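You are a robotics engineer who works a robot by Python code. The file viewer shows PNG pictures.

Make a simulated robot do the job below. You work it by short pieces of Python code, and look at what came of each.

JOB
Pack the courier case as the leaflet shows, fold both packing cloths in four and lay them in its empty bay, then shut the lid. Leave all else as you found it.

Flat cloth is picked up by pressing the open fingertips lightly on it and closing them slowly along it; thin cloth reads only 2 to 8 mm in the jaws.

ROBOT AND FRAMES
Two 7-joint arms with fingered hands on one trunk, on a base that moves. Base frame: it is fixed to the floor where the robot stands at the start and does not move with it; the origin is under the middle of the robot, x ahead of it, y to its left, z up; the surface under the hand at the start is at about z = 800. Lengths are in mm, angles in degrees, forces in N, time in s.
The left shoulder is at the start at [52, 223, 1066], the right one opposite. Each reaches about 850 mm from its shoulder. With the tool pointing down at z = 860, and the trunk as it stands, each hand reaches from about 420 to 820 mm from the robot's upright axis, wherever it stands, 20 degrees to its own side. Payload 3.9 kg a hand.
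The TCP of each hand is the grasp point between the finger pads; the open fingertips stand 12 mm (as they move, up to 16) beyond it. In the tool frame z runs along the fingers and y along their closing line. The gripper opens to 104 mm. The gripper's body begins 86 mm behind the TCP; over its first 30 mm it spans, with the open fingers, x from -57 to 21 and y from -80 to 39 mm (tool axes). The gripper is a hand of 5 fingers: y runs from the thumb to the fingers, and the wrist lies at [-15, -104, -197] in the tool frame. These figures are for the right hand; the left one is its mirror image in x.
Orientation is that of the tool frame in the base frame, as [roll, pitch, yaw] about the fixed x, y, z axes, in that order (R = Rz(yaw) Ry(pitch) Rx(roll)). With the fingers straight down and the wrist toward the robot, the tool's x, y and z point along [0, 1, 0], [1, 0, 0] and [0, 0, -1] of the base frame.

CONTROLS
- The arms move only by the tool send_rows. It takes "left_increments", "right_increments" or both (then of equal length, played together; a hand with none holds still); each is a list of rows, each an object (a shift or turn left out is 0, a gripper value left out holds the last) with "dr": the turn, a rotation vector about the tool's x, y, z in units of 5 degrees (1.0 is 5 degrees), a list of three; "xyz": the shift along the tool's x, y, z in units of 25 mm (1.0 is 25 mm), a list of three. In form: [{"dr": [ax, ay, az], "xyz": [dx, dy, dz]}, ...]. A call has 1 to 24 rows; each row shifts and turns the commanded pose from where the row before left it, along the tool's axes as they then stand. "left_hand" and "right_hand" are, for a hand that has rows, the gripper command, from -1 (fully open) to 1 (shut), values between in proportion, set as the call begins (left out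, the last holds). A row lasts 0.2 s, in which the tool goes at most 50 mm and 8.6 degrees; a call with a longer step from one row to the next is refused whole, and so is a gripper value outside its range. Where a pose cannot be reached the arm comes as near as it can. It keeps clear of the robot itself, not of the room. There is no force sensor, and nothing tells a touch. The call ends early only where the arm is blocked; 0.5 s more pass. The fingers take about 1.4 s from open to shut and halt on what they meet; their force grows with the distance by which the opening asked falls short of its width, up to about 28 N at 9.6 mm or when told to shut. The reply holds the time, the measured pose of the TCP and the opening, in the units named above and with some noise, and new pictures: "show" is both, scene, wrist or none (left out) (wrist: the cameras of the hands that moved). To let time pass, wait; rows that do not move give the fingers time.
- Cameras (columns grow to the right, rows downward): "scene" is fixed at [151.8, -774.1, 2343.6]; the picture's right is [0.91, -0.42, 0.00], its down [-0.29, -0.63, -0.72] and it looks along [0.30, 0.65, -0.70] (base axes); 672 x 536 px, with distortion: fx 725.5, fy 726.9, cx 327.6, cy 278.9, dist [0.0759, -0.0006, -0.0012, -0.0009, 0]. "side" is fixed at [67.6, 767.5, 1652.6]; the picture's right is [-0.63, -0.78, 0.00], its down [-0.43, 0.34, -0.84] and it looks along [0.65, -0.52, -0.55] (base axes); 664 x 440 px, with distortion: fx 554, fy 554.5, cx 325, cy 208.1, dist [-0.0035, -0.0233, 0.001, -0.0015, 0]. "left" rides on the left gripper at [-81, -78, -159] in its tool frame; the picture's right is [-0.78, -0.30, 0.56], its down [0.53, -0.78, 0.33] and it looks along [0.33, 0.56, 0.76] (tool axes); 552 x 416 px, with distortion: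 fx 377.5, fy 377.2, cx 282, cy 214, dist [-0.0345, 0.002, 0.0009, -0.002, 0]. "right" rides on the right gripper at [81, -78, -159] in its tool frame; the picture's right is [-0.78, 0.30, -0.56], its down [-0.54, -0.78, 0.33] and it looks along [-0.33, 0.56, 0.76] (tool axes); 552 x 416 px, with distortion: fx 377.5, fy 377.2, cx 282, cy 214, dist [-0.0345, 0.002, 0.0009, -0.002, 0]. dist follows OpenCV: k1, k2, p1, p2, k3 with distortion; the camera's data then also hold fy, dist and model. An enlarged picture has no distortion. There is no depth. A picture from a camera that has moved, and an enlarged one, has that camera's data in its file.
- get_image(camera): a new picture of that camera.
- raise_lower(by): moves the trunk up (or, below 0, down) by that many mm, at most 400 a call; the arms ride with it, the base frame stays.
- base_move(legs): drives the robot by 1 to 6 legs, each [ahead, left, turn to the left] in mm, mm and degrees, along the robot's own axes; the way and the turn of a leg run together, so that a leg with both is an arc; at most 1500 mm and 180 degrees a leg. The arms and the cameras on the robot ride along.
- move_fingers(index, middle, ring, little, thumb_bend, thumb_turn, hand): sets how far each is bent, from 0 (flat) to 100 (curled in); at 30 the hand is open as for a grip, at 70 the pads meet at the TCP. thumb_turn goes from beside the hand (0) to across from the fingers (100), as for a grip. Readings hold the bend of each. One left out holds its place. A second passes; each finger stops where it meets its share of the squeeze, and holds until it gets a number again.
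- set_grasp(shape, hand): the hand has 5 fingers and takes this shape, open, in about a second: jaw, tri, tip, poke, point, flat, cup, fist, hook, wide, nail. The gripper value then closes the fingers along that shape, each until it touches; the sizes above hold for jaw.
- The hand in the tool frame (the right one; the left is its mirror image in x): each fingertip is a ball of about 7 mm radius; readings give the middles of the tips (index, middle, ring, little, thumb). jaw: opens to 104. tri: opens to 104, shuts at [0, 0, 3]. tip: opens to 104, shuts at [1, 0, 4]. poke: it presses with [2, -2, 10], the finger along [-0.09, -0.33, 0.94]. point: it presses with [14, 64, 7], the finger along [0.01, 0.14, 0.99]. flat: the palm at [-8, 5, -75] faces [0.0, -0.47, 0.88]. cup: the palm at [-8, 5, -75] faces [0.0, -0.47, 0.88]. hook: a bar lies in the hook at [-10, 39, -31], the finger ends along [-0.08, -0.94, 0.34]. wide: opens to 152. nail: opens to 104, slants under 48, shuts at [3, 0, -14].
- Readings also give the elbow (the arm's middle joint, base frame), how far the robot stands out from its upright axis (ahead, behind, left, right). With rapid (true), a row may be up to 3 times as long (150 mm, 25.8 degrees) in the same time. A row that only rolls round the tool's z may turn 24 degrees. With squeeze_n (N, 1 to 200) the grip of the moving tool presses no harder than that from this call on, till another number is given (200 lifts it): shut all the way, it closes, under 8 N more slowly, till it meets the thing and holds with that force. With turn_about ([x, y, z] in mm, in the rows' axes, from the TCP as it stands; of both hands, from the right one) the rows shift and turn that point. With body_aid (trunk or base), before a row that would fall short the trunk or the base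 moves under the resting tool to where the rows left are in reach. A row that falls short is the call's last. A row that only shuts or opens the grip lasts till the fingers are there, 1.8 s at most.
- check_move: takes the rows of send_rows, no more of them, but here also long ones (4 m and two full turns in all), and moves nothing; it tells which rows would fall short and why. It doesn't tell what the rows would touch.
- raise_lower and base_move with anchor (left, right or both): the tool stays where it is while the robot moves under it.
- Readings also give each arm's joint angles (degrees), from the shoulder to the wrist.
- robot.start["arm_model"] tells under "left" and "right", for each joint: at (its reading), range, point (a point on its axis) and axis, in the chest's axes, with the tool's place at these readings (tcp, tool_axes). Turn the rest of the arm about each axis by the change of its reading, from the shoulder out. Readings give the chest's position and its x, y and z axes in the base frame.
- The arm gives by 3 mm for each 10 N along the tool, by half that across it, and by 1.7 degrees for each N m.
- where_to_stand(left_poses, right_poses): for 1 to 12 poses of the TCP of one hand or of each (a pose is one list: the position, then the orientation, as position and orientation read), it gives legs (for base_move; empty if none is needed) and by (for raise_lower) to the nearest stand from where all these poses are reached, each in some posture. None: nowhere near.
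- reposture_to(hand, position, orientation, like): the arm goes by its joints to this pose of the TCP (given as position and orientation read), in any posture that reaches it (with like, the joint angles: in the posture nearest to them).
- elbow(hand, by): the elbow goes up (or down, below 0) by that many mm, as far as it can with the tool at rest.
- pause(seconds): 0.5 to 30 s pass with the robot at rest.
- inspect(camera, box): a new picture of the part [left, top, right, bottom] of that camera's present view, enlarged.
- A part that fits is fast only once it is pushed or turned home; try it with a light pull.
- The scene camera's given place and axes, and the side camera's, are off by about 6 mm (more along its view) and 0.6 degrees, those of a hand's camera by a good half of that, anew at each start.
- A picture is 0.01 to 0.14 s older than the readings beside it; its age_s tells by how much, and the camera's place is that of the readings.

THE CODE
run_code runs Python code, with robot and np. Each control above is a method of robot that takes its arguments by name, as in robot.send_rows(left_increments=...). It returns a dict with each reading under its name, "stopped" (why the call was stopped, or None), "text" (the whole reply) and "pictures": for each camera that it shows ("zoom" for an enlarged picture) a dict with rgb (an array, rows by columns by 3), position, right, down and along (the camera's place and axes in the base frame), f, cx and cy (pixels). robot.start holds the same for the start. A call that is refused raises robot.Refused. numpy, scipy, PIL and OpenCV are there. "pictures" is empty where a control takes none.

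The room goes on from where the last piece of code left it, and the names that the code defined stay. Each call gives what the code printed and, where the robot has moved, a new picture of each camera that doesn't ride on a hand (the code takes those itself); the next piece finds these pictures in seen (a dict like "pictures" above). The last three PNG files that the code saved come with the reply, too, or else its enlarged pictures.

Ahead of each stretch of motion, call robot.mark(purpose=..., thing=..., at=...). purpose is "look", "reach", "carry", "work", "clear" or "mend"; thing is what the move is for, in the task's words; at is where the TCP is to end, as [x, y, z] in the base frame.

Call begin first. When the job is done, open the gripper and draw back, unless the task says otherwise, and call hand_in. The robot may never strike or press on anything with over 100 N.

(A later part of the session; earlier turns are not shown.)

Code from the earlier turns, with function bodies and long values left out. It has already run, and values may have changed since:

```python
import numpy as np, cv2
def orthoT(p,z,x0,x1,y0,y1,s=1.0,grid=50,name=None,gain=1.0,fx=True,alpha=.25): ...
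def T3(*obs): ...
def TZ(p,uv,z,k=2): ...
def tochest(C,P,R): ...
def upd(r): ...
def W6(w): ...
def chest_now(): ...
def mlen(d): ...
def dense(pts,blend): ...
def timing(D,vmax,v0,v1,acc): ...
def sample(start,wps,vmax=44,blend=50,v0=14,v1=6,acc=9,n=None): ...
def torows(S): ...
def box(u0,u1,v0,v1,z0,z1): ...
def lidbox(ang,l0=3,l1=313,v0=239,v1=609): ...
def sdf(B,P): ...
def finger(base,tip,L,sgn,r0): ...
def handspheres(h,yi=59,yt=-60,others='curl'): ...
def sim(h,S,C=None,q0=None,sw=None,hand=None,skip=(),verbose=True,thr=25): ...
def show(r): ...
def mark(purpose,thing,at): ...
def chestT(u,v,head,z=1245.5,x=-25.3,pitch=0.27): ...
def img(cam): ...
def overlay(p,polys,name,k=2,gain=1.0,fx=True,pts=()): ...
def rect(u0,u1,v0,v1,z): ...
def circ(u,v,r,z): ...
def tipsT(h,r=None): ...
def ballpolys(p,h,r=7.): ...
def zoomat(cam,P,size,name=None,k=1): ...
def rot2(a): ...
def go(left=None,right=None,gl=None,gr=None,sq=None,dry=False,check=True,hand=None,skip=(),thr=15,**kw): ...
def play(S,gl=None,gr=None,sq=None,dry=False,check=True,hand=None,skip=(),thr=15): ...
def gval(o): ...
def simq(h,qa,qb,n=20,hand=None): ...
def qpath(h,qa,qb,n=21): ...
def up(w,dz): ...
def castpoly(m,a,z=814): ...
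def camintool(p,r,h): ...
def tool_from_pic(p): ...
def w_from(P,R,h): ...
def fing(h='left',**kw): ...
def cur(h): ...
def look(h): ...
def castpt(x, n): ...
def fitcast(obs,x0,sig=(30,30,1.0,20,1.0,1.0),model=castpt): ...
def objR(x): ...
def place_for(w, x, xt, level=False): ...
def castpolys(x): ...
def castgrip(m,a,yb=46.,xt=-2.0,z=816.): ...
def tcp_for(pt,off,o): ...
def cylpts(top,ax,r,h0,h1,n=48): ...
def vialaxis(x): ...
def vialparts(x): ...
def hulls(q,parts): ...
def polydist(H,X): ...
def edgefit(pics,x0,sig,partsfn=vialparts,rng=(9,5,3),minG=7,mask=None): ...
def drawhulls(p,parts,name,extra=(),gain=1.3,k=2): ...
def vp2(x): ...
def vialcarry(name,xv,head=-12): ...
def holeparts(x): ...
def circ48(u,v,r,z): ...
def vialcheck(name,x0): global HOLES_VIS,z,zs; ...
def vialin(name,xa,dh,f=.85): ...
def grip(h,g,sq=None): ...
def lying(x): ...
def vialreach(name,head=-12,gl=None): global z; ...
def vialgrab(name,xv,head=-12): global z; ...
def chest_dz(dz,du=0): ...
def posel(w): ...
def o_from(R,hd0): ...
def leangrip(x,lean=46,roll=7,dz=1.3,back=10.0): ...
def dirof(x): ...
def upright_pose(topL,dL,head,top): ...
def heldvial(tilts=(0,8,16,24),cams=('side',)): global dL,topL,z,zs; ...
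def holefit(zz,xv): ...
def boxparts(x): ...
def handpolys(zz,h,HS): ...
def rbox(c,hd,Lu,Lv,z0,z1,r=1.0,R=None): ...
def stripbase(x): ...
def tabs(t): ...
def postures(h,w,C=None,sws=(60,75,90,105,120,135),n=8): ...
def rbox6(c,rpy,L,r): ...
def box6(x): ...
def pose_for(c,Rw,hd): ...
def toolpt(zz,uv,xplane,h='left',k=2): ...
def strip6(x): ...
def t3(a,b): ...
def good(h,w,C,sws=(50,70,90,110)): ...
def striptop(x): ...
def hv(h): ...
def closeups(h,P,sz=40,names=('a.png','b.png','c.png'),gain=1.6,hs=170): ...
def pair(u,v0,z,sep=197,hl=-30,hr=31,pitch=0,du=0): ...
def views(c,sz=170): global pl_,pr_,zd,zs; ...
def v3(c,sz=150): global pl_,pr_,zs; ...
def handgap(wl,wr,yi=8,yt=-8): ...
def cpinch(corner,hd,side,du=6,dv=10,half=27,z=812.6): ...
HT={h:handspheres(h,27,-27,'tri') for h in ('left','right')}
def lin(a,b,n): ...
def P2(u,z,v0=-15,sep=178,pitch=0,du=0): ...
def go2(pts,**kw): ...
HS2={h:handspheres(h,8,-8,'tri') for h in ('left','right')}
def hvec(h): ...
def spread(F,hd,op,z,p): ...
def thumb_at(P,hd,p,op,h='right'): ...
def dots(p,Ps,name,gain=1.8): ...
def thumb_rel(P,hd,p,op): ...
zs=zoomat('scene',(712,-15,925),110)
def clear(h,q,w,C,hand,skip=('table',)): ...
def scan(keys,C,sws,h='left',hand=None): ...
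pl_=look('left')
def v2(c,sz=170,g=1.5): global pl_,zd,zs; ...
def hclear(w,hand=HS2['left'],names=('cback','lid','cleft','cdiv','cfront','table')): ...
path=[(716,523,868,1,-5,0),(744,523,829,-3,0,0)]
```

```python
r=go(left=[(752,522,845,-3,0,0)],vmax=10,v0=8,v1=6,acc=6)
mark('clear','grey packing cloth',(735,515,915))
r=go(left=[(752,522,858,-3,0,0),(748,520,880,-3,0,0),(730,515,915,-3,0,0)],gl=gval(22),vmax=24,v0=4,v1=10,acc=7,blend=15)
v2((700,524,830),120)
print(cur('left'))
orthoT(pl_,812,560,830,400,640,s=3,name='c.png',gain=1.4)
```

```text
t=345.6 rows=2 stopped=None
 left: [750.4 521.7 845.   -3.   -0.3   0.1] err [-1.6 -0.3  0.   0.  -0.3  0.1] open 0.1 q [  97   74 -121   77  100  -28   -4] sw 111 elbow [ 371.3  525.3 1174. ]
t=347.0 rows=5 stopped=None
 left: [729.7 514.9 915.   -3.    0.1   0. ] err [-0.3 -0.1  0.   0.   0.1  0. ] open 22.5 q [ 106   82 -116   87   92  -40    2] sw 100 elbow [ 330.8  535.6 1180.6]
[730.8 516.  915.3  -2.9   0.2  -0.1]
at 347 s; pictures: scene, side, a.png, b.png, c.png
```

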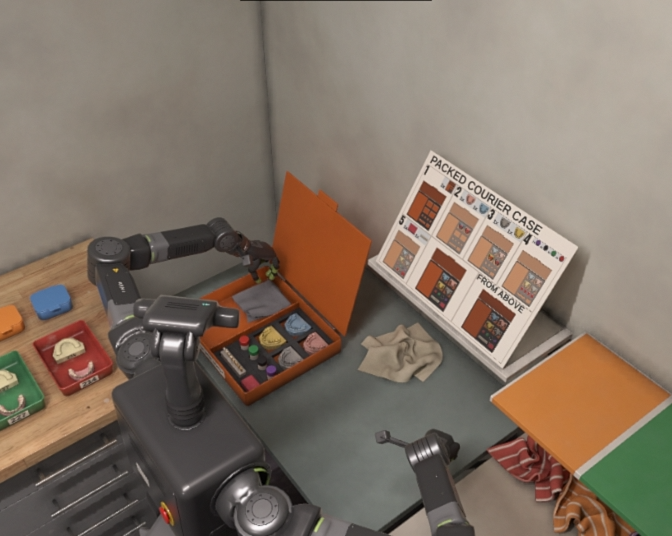

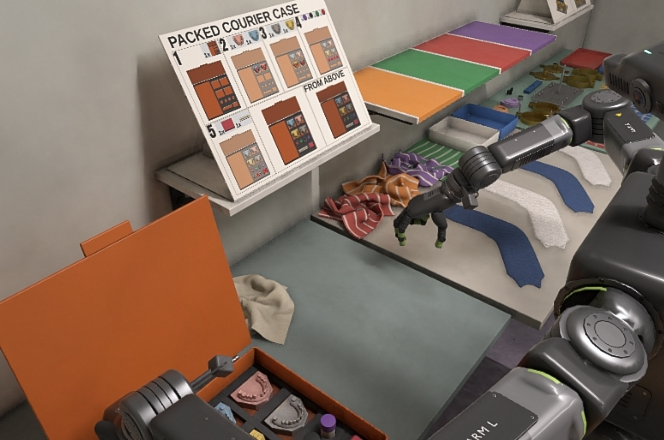

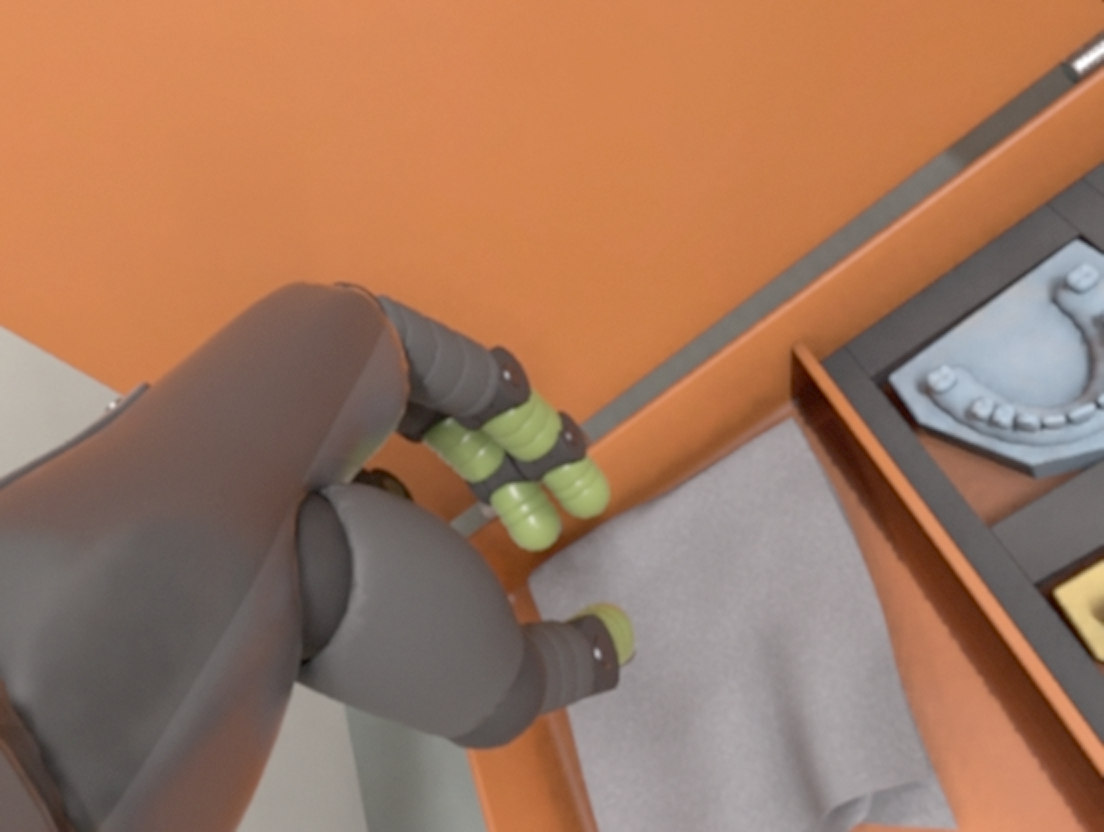

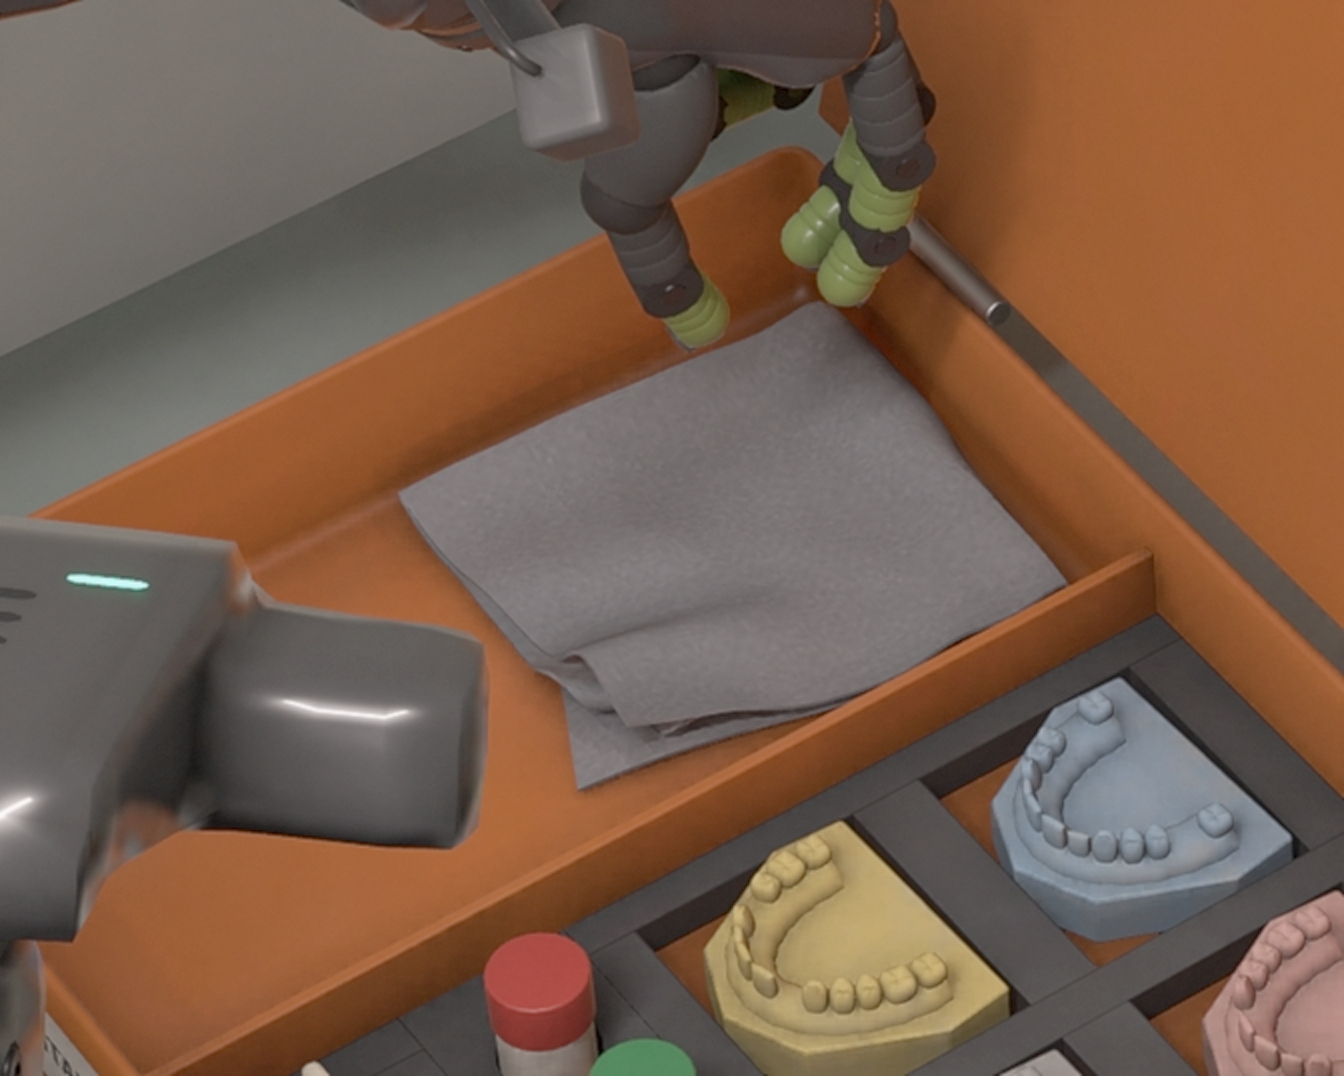

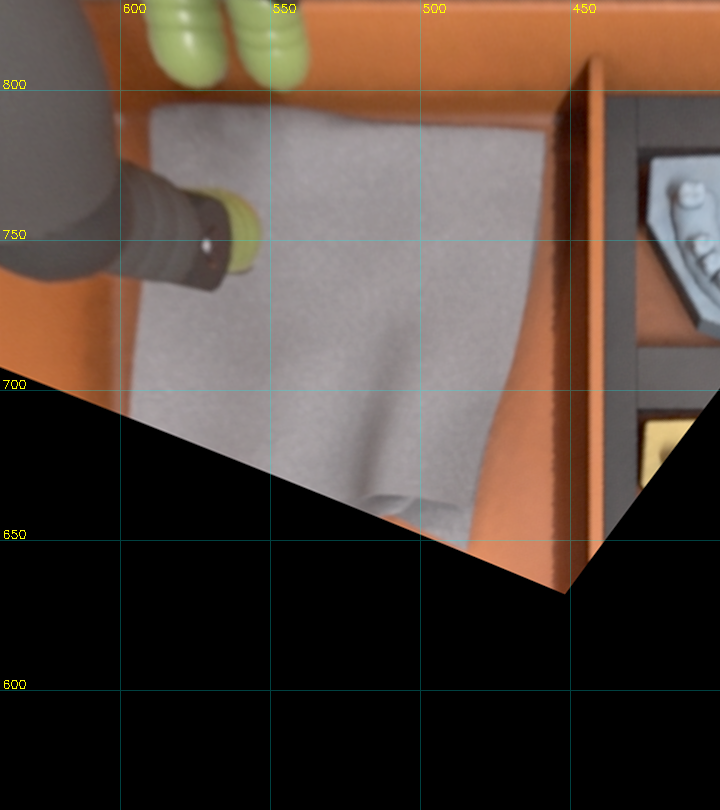

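```python
zs=zoomat('scene',(900,130,810),120); zd=zoomat('side',(880,120,810),150)
drawhulls(zs,[],'a.png',gain=1.2); drawhulls(zd,[],'b.png',gain=1.2)
orthoT(zs,803,740,1070,-20,280,s=3,name='c.png',gain=1.2)
```

```text
at 347 s; pictures: a.png, b.png, c.png
```

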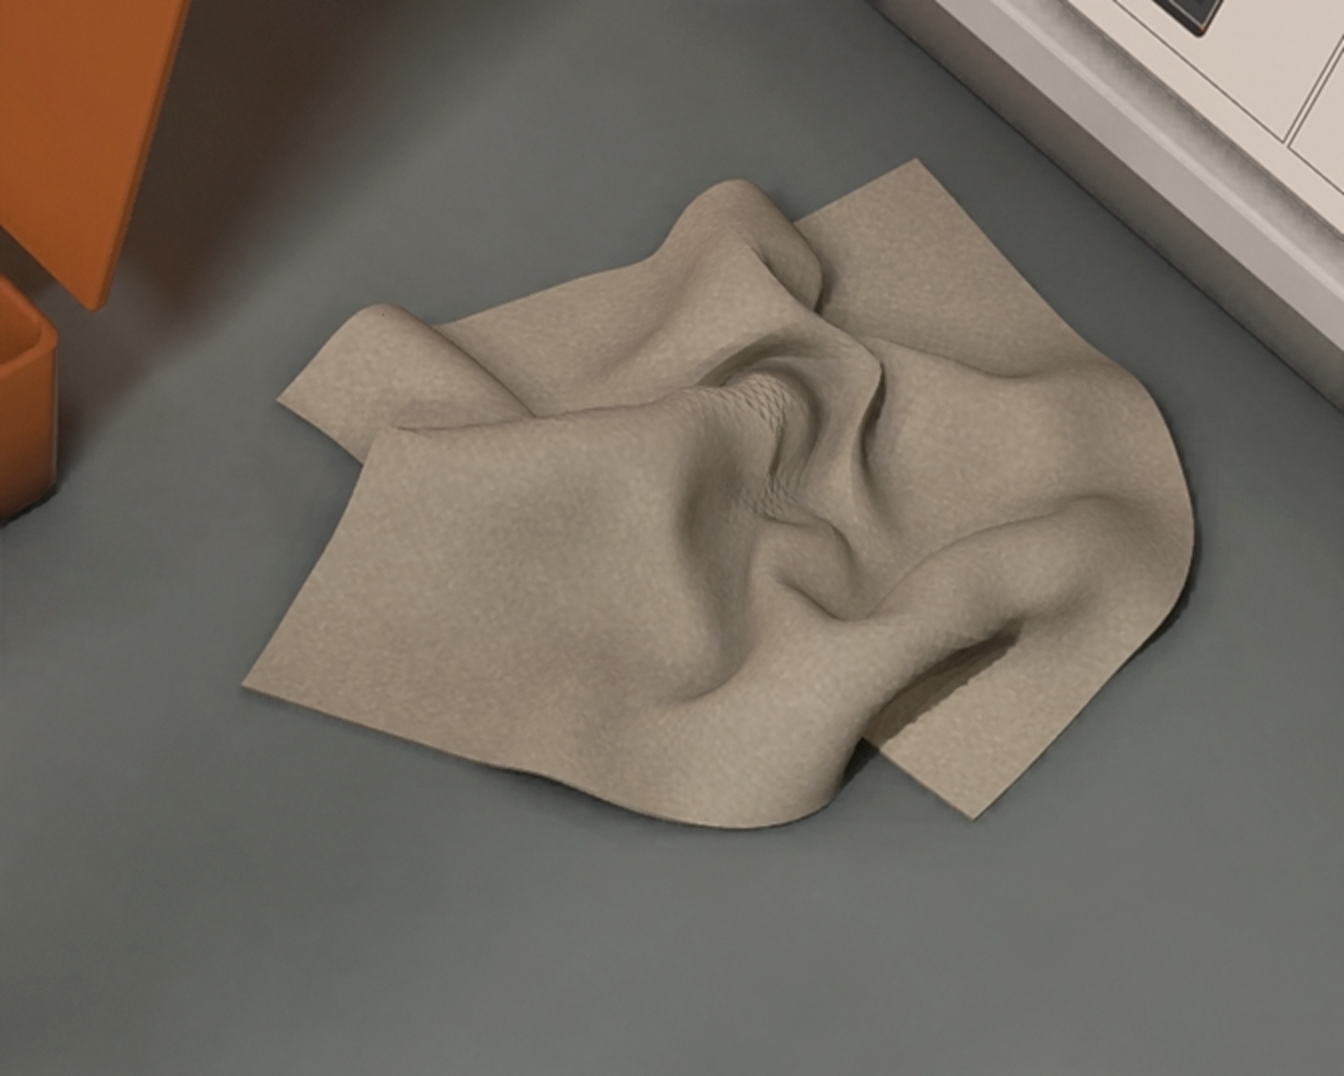

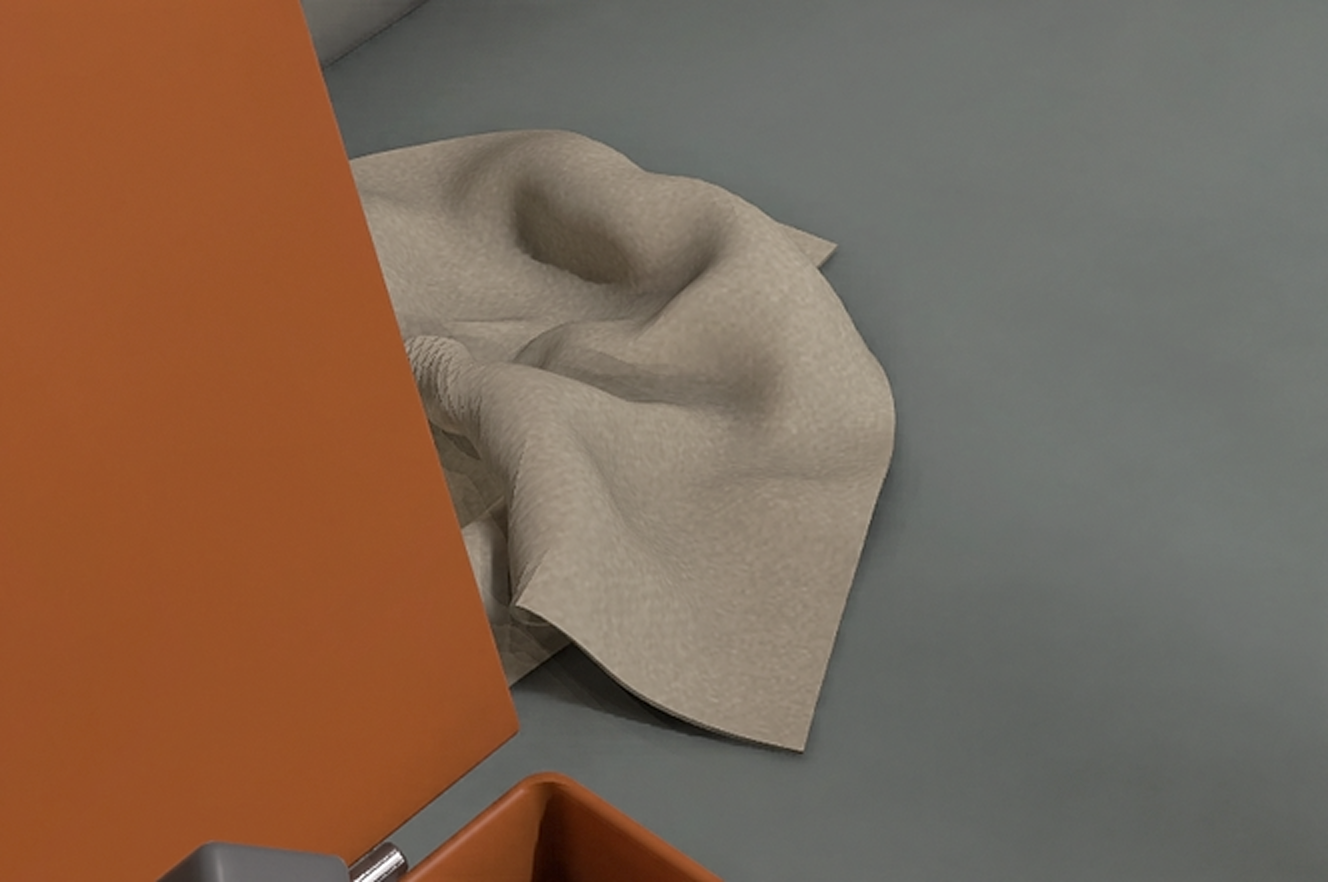

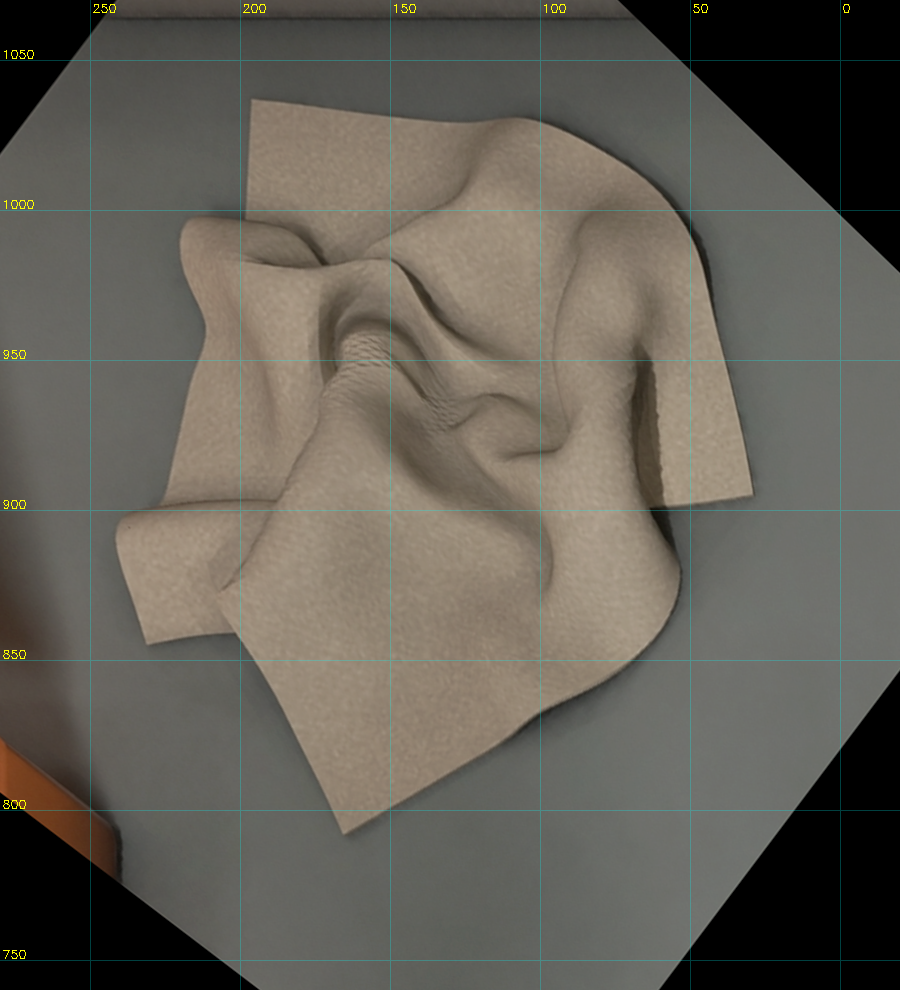

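```python
print(T3((zs,(243,686),2),(zd,(803,751),2)),T3((zs,(975,820),2),(zd,(837,245),2)),T3((zs,(385,430),2),(zd,(517,603),2)))
for sep in (200,210,220,230):
    print(sep,[ (hd,handgap((700,sep/2,812,-hd,0,0),(700,-sep/2,812,hd,0,0))) for hd in (5,10,15,20,28)])
```

```text
(array([792.5, 165.6, 801.6]), [[-0.1, 0.2], [-0.2, -0.2]]) (array([906.4,  29.5, 801. ]), [[-0.1, 0.1], [-0.1, -0.1]]) (array([857.1, 191.5, 827.3]), [[0.5, -0.8], [0.7, 0.7]])
200 [(5, (-10.4, 'cam', 'cam')), (10, (6.5, 'cam', 'cam')), (15, (24.4, 'cam', 'cam')), (20, (43.2, 'cam', 'cam')), (28, (74.9, 'cam', 'cam'))]
210 [(5, (-0.4, 'cam', 'cam')), (10, (16.5, 'cam', 'cam')), (15, (34.4, 'cam', 'cam')), (20, (53.2, 'cam', 'cam')), (28, (84.9, 'cam', 'cam'))]
220 [(5, (9.6, 'cam', 'cam')), (10, (26.5, 'cam', 'cam')), (15, (44.4, 'cam', 'cam')), (20, (63.2, 'cam', 'cam')), (28, (94.9, 'cam', 'cam'))]
230 [(5, (19.6, 'cam', 'cam')), (10, (36.5, 'cam', 'cam')), (15, (54.4, 'cam', 'cam')), (20, (73.2, 'cam', 'cam')), (28, (104.9, 'cam', 'cam'))]
at 347 s; pictures: none, as the robot has not moved
```

```python
A=np.array([792.5,165.6]); Bc=np.array([906.4,29.5])
wA=np.r_[np.array([804,162.5])+25.5*hvec(-17)[:2],811,-17,-.6,0]; print(wA)
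L=[(716,430,932,-3,0,0),(728,220,925,-12,0,0),(785,165,880,-17,0,0),np.r_[wA[:2]-(4,0),848,-17,-.6,0]]
R=[(760,-150,900,28,0,0),(835,-60,885,28,0,0)]
go(left=L,right=R,dry=True,hand={'left':handspheres('left',26,-26,'tri'),'right':handspheres('right',26,-26,'tri')},thr=30,skip=('table',))
print(handgap(np.array(L[-1]),np.array(R[-1],float),26,-26),handgap(wA,np.array(R[-1],float),26,-26))
sim('left',np.array([L[-1],wA]),hand=handspheres('left',26,-26,'tri'),thr=40,skip=('table','beige_cloth'))
for hd in (15,28,37):
    wB=np.r_[np.array([913,41])+25*hvec(hd)[:2],811,hd,-.6,0]
    print(hd,wB,[handgap(np.array(w,float),wB,26,-26) for w in (wA,(795,175,870,-17,0,0),(770,170,870,-17,0,0),(760,160,860,-25,0,0))])
    sim('right',lin(np.array(R[-1],float),wB,5),hand=handspheres('right',26,-26,'tri'),thr=60,skip=('table','beige_cloth'))
```

```text
[828.4 155.  811.  -17.   -0.6   0. ]
left n=13 margin(21, 'j3', 3) fails[] q_end [  86   39 -103   87   58  -44   48] {'lid/curled': (21.3, 9), 'lid/palm': (20.2, 10), 'beige_cloth/index': (-10.0, 13), 'beige_cloth/middle': (-10.5, 13), 'beige_cloth/thumb': (-7.9, 13)}
right n=13 margin(26, 'j4', 0) fails[] q_end [  91   26 -104   82   67  -44   41] {}
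every row is in reach
left fingertips at the last pose, as now bent (base frame): [[790.0, 312.0, 842.0], [791.0, 330.0, 842.0], [769.0, 348.0, 903.0], [769.0, 360.0, 909.0], [754.0, 324.0, 844.0]]
right fingertips at the last pose, as now bent (base frame): [[857.0, 145.0, 880.0], [868.0, 132.0, 880.0], [842.0, 89.0, 939.0], [848.0, 80.0, 946.0], [800.0, 87.0, 881.0]]
(73.1, 'cam', 'cam') (88.2, 'cam', 'cam')
left n=1 margin(44, 'j3', 0) fails[] q_end [  81   37 -103   83   55  -41   48] {'lid/palm': (17.9, 1)}
15 [937.1  47.5 811.   15.   -0.6   0. ] [(36.3, 'palm', 'cam'), (21.6, 'palm', 'cam'), (29.7, 'palm', 'cam'), (36.4, 'palm', 'cam')]
right n=5 margin(-3, 'j4', 5) fails[5] q_end [ 77 -21   0  -1 -13 -37  12] {'shelf/wrist': (26.0, 3), 'leaflet/wrist': (48.6, 3), 'shelf/fore': (57.9, 4)}
28 [935.1  52.7 811.   28.   -0.6   0. ] [(44.0, 'cam', 'cam'), (36.1, 'palm', 'cam'), (37.6, 'palm', 'cam'), (38.8, 'palm', 'cam')]
right n=5 margin(5, 'j2', 5) fails[5] q_end [ 73 -18  -3   7   0 -40  -8] {'shelf/wrist': (22.6, 3), 'leaflet/wrist': (45.2, 3), 'shelf/fore': (53.3, 4)}
37 [933.   56.  811.   37.   -0.6   0. ] [(40.2, 'cam', 'cam'), (49.7, 'palm', 'cam'), (48.5, 'palm', 'cam'), (46.5, 'palm', 'cam')]
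right n=5 margin(5, 'j4', 5) fails[5] q_end [  77  -15 -107    7  117  -39  -23] {'shelf/wrist': (20.2, 3), 'leaflet/wrist': (42.7, 3), 'shelf/fore': (49.9, 4)}
at 347 s; pictures: scene, side
```

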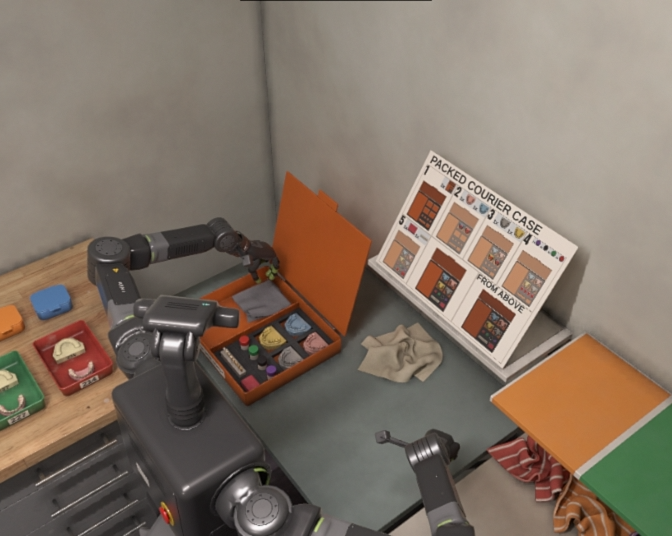

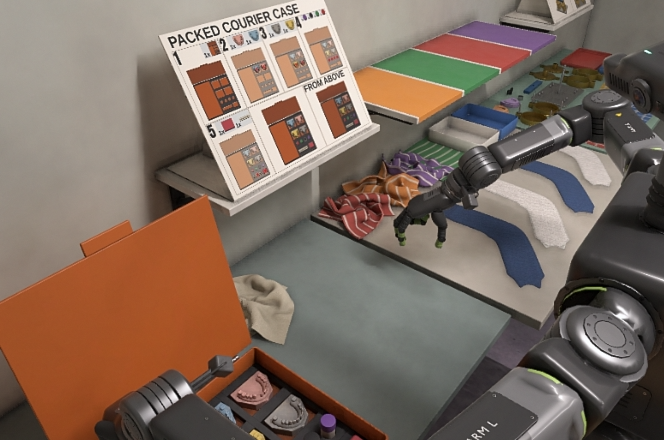

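```python
mark('reach','beige packing cloth, near corner',wA)
L=[(716,430,932,-3,0,0),(725,215,925,-12,0,0),(782,160,880,-17,0,0),np.r_[wA[:2]-(6,0),850,-17,-.6,0]]
R=[(745,-160,898,30,0,0),(790,-95,890,35,0,0)]
r=go(left=L,right=R,gl=gval(38),gr=gval(38))
v3((850,140,810),110)
print(cur('left'),tipsT('left'))
orthoT(pl_,802,760,960,40,260,s=4.5,name='b.png',gain=1.4)
```

```text
t=350.1 rows=13 stopped=None
 left: [820.2 155.6 848.8 -17.3  -0.9  -0.1] err [-2.2  0.5 -1.2 -0.3 -0.3 -0.1] open 36.5 q [  95   37 -116   90   61  -39   54] sw 110 elbow [ 536.9  400.8 1170.3]
 right: [792.2 -96.9 888.5  34.6  -0.    0.2] err [ 2.2 -1.9 -1.5 -0.4 -0.   0.2] open 38.2 q [  95   36 -109   95   69  -40   37] sw 104 elbow [ 546.1 -403.3 1175.3]
[820.5 156.  847.6 -17.2  -0.8  -0.2] [[842.2 139.1 844.6]
 [847.5 156.5 844.3]
 [821.7 181.6 905. ]
 [824.4 192.8 911.2]
 [794.3 163.6 846. ]]
at 350 s; pictures: scene, side, a.png, c.png, b.png
```

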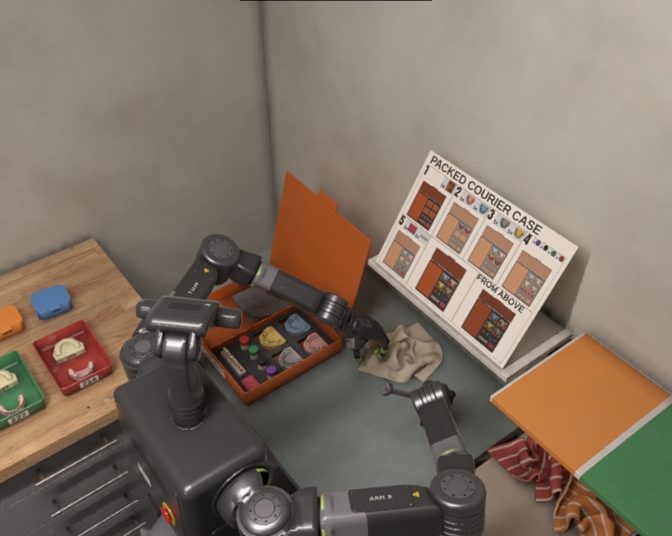

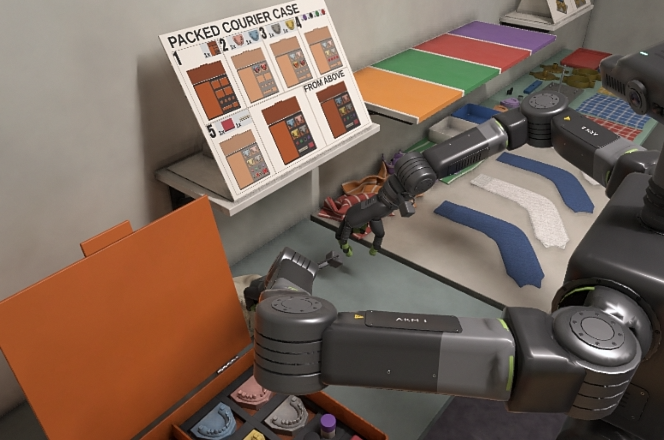

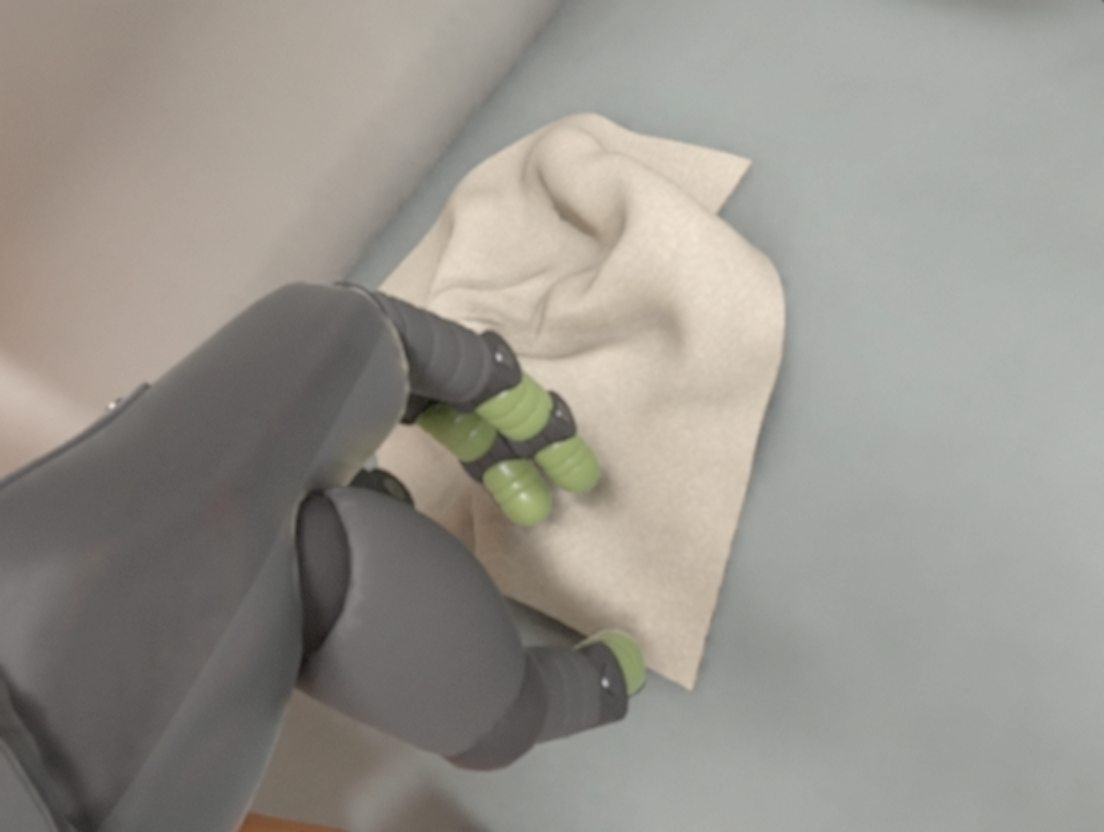

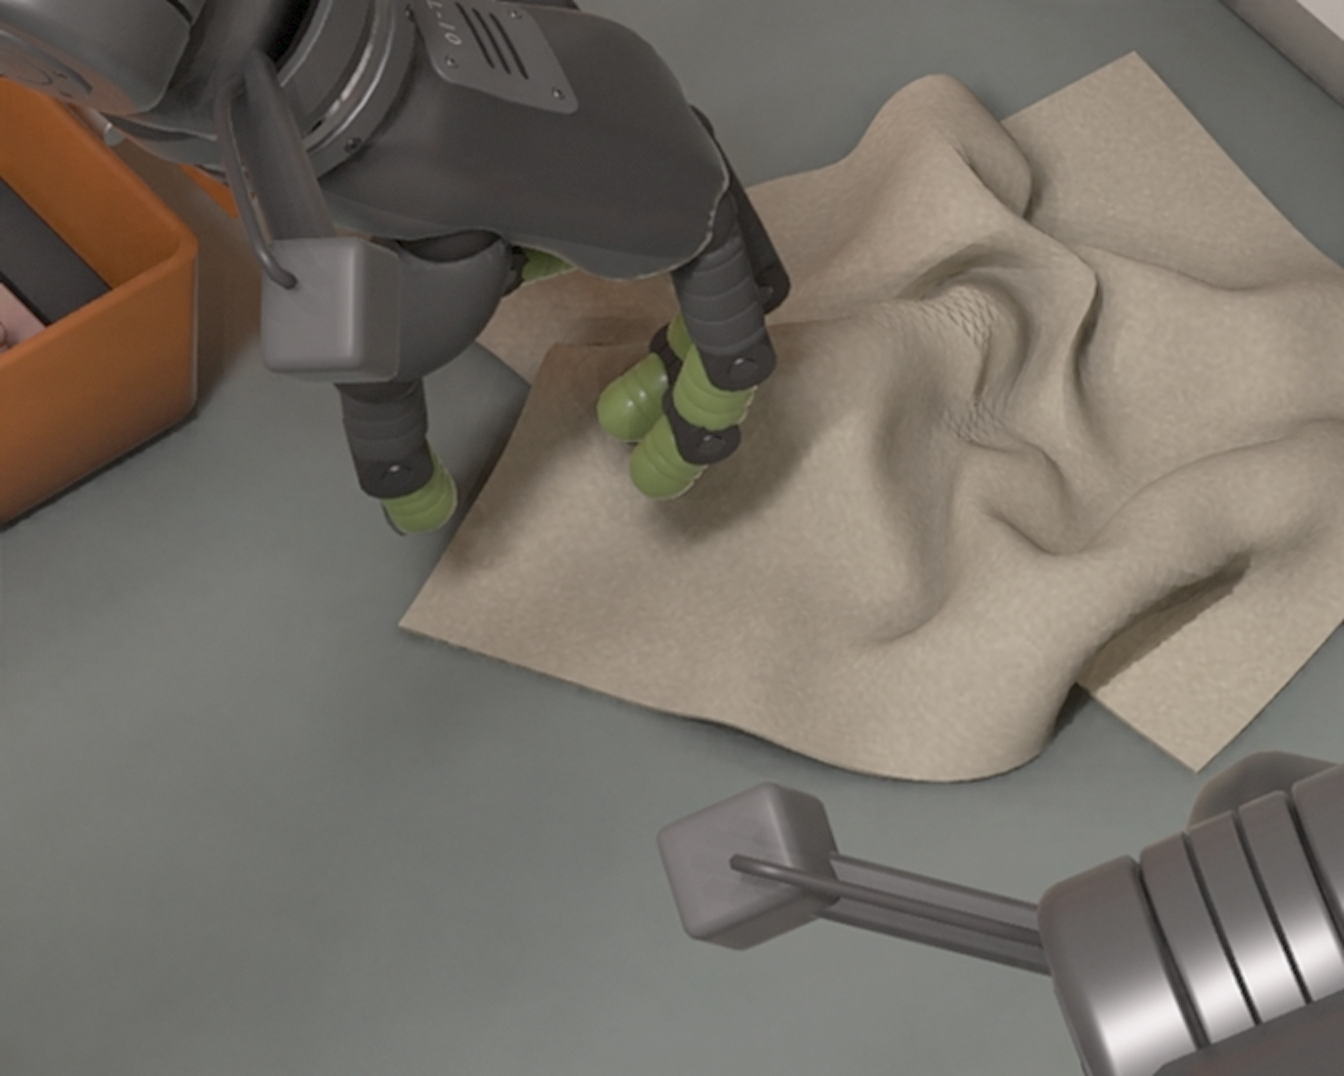

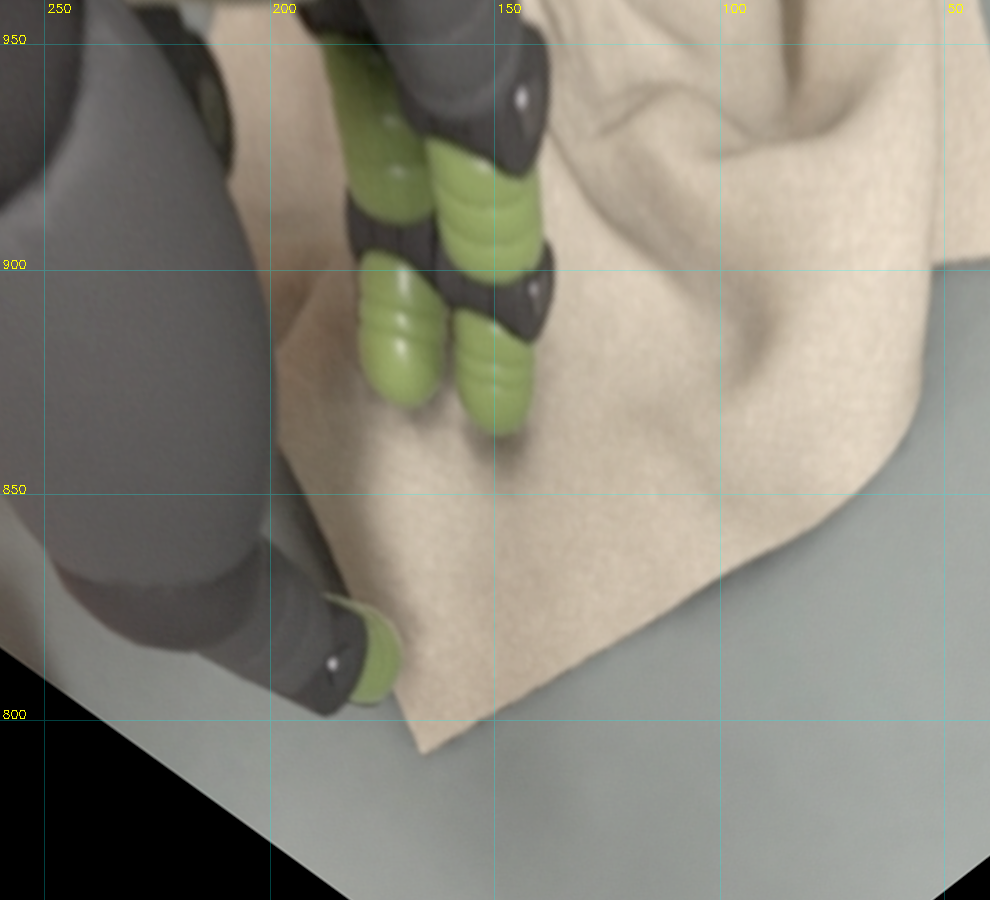

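```python
wA=np.r_[np.array([803.5,162])+26*hvec(-22)[:2],811.3,-22,-.6,0]; print(wA)
r=go(left=[np.r_[wA[:2],828,wA[3:]],wA],vmax=14,v0=10,v1=3,acc=5,blend=10)
print(tipsT('left'))
def closeslow(hs,n=9,shift=None):
    a={}
    for h in hs:
        a[h+'_increments']=[{} if shift is None or h not in shift else {'xyz':(np.array(shift[h])/25/(n-2)*(i<n-2)).tolist()} for i in range(n)]; a[h+'_hand']=1.0
    r=robot.send_rows(squeeze_n=7,**a); upd(r)
    for h in hs: print(h,r['stopped'],cur(h),'open',r[h+'_opening'],np.array(r[h+'_fingertips'])[[0,1,4]].tolist(),r[h+'_bend'])
    return r
r=closeslow(['left'])
v3((830,150,810),80)
```

```text
[827.6 152.3 811.3 -22.   -0.6   0. ]
t=351.5 rows=4 stopped=None
 left: [829.2 150.3 813.5 -21.7  -0.7   0.2] err [ 1.6 -2.   2.2  0.3 -0.1  0.2] open 36.8 q [  91   34 -117   83   62  -32   48] sw 112 elbow [ 544.4  388.  1158.6]
[[849.9 132.2 809.4]
 [855.6 150.5 810.1]
 [832.4 175.9 869.8]
 [835.9 186.9 876. ]
 [804.  160.3 810.6]]
left None [827.4 151.6 814.4 -21.8  -0.9   0.1] open 0.0 [[-8.5, 0.0, 2.9], [9.2, 0.9, 4.9], [0.9, -3.8, 4.2]] [71.0, 71.0, 99.0, 100.0, 70.0, 100.0]
at 354 s; pictures: scene, side, a.png, b.png, c.png
```

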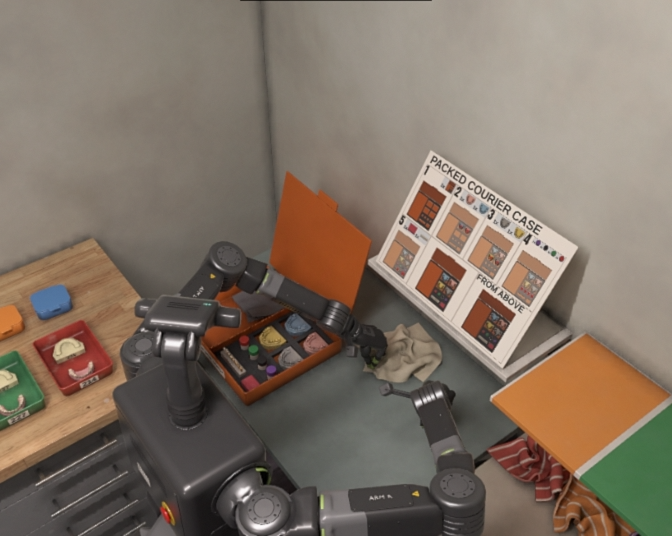

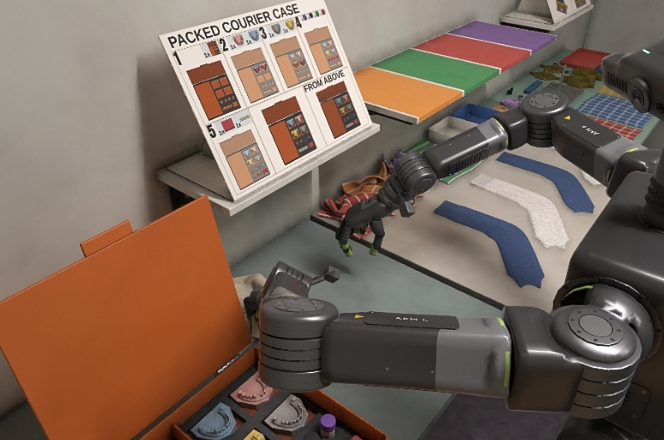

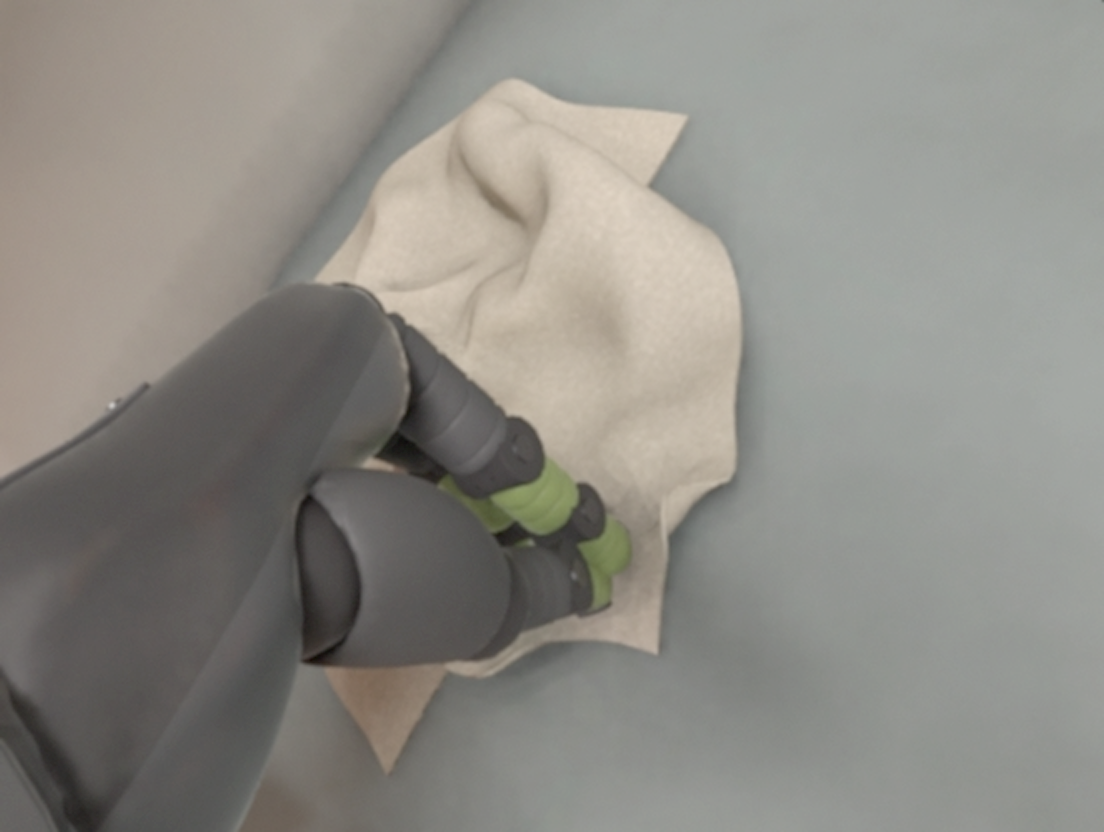

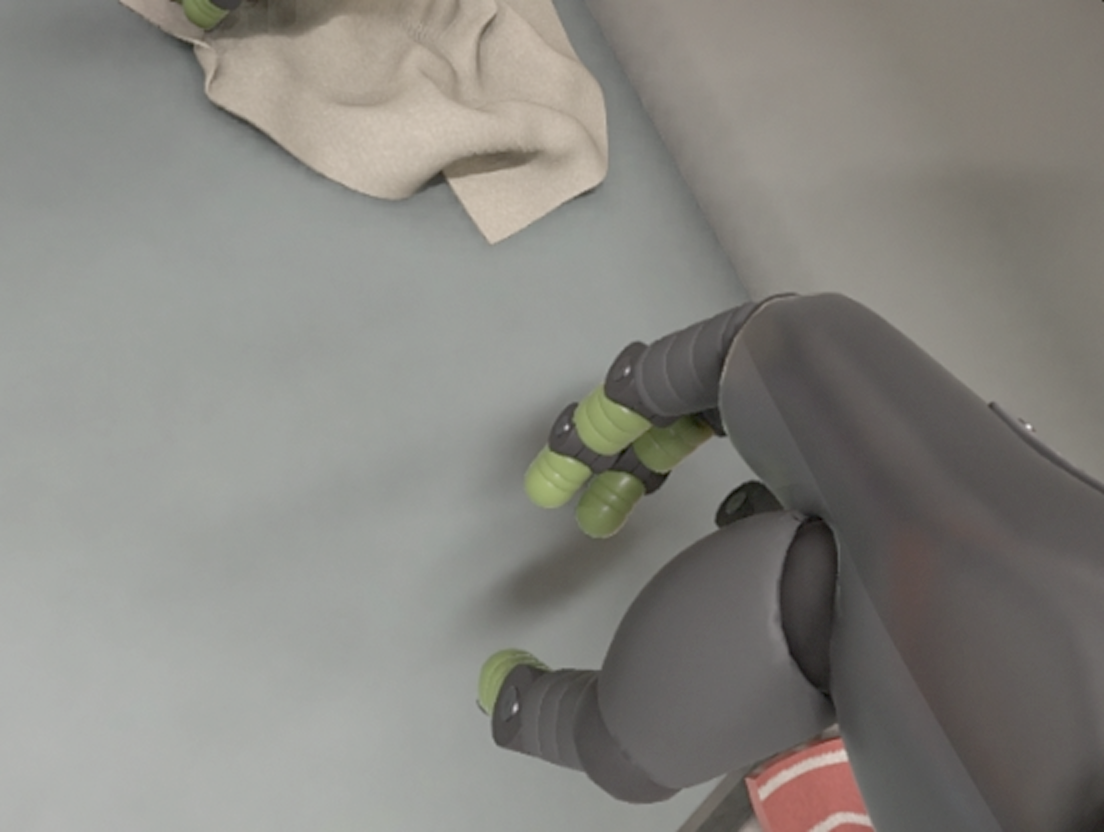

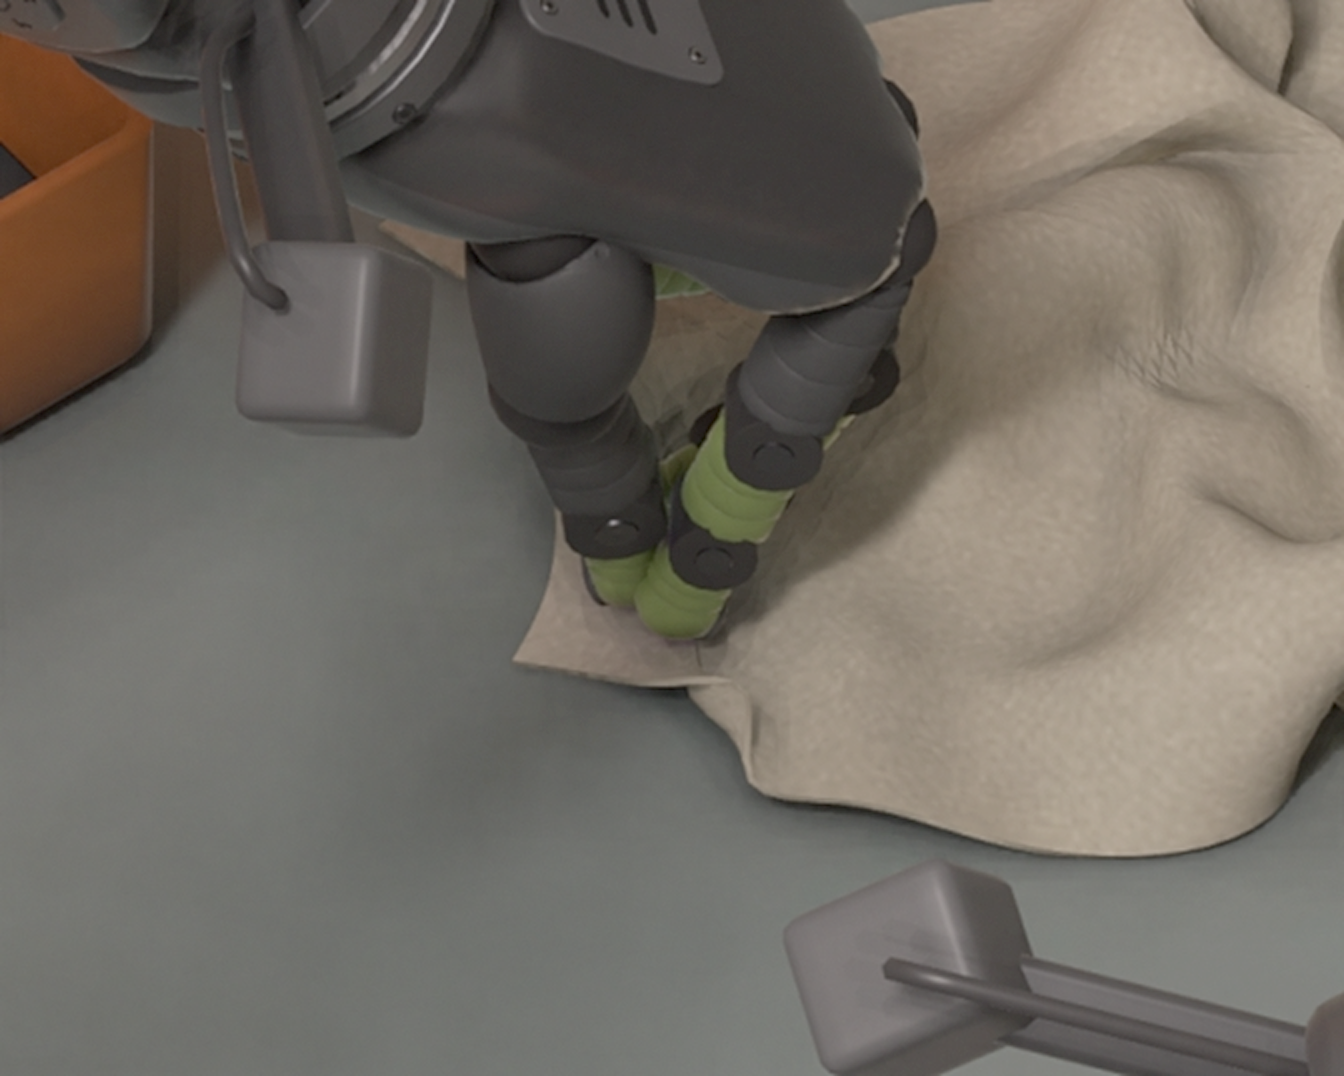

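```python
w=cur('left'); print(w)
L=[np.r_[770,100,w[2],-5,w[4],w[5]],np.r_[660,-28,w[2],18,w[4],w[5]]]
go(left=L,dry=True,hand={'left':HS2['left']},thr=30,skip=('table','beige_cloth'),vmax=22,v0=6,v1=6,acc=5)
S=sample(w,L,vmax=22,v0=6,v1=6,acc=5)
print([handgap(s,cur('right'),26,-26) for s in S[::2]])
```

```text
[827.4 151.9 813.7 -21.7  -0.8   0.1]
left n=14 margin(26, 'j2', 14) fails[] q_end [  92    3 -119  103   51  -83  130] {'lid/palm': (20.7, 0)}
every row is in reach
left fingertips at the last pose, as now bent (base frame): [[656.0, 102.0, 808.0], [648.0, 118.0, 806.0], [633.0, 129.0, 873.0], [627.0, 138.0, 879.0], [647.0, 109.0, 808.0]]
[(144.8, 'cam', 'cam'), (124.6, 'cam', 'cam'), (89.4, 'cam', 'cam'), (53.5, 'cam', 'cam'), (30.7, 'cam', 'cam'), (29.5, 'cam', 'cam'), (34.5, 'wrist', 'cam'), (38.7, 'wrist', 'cam')]
at 354 s; pictures: scene, side
```

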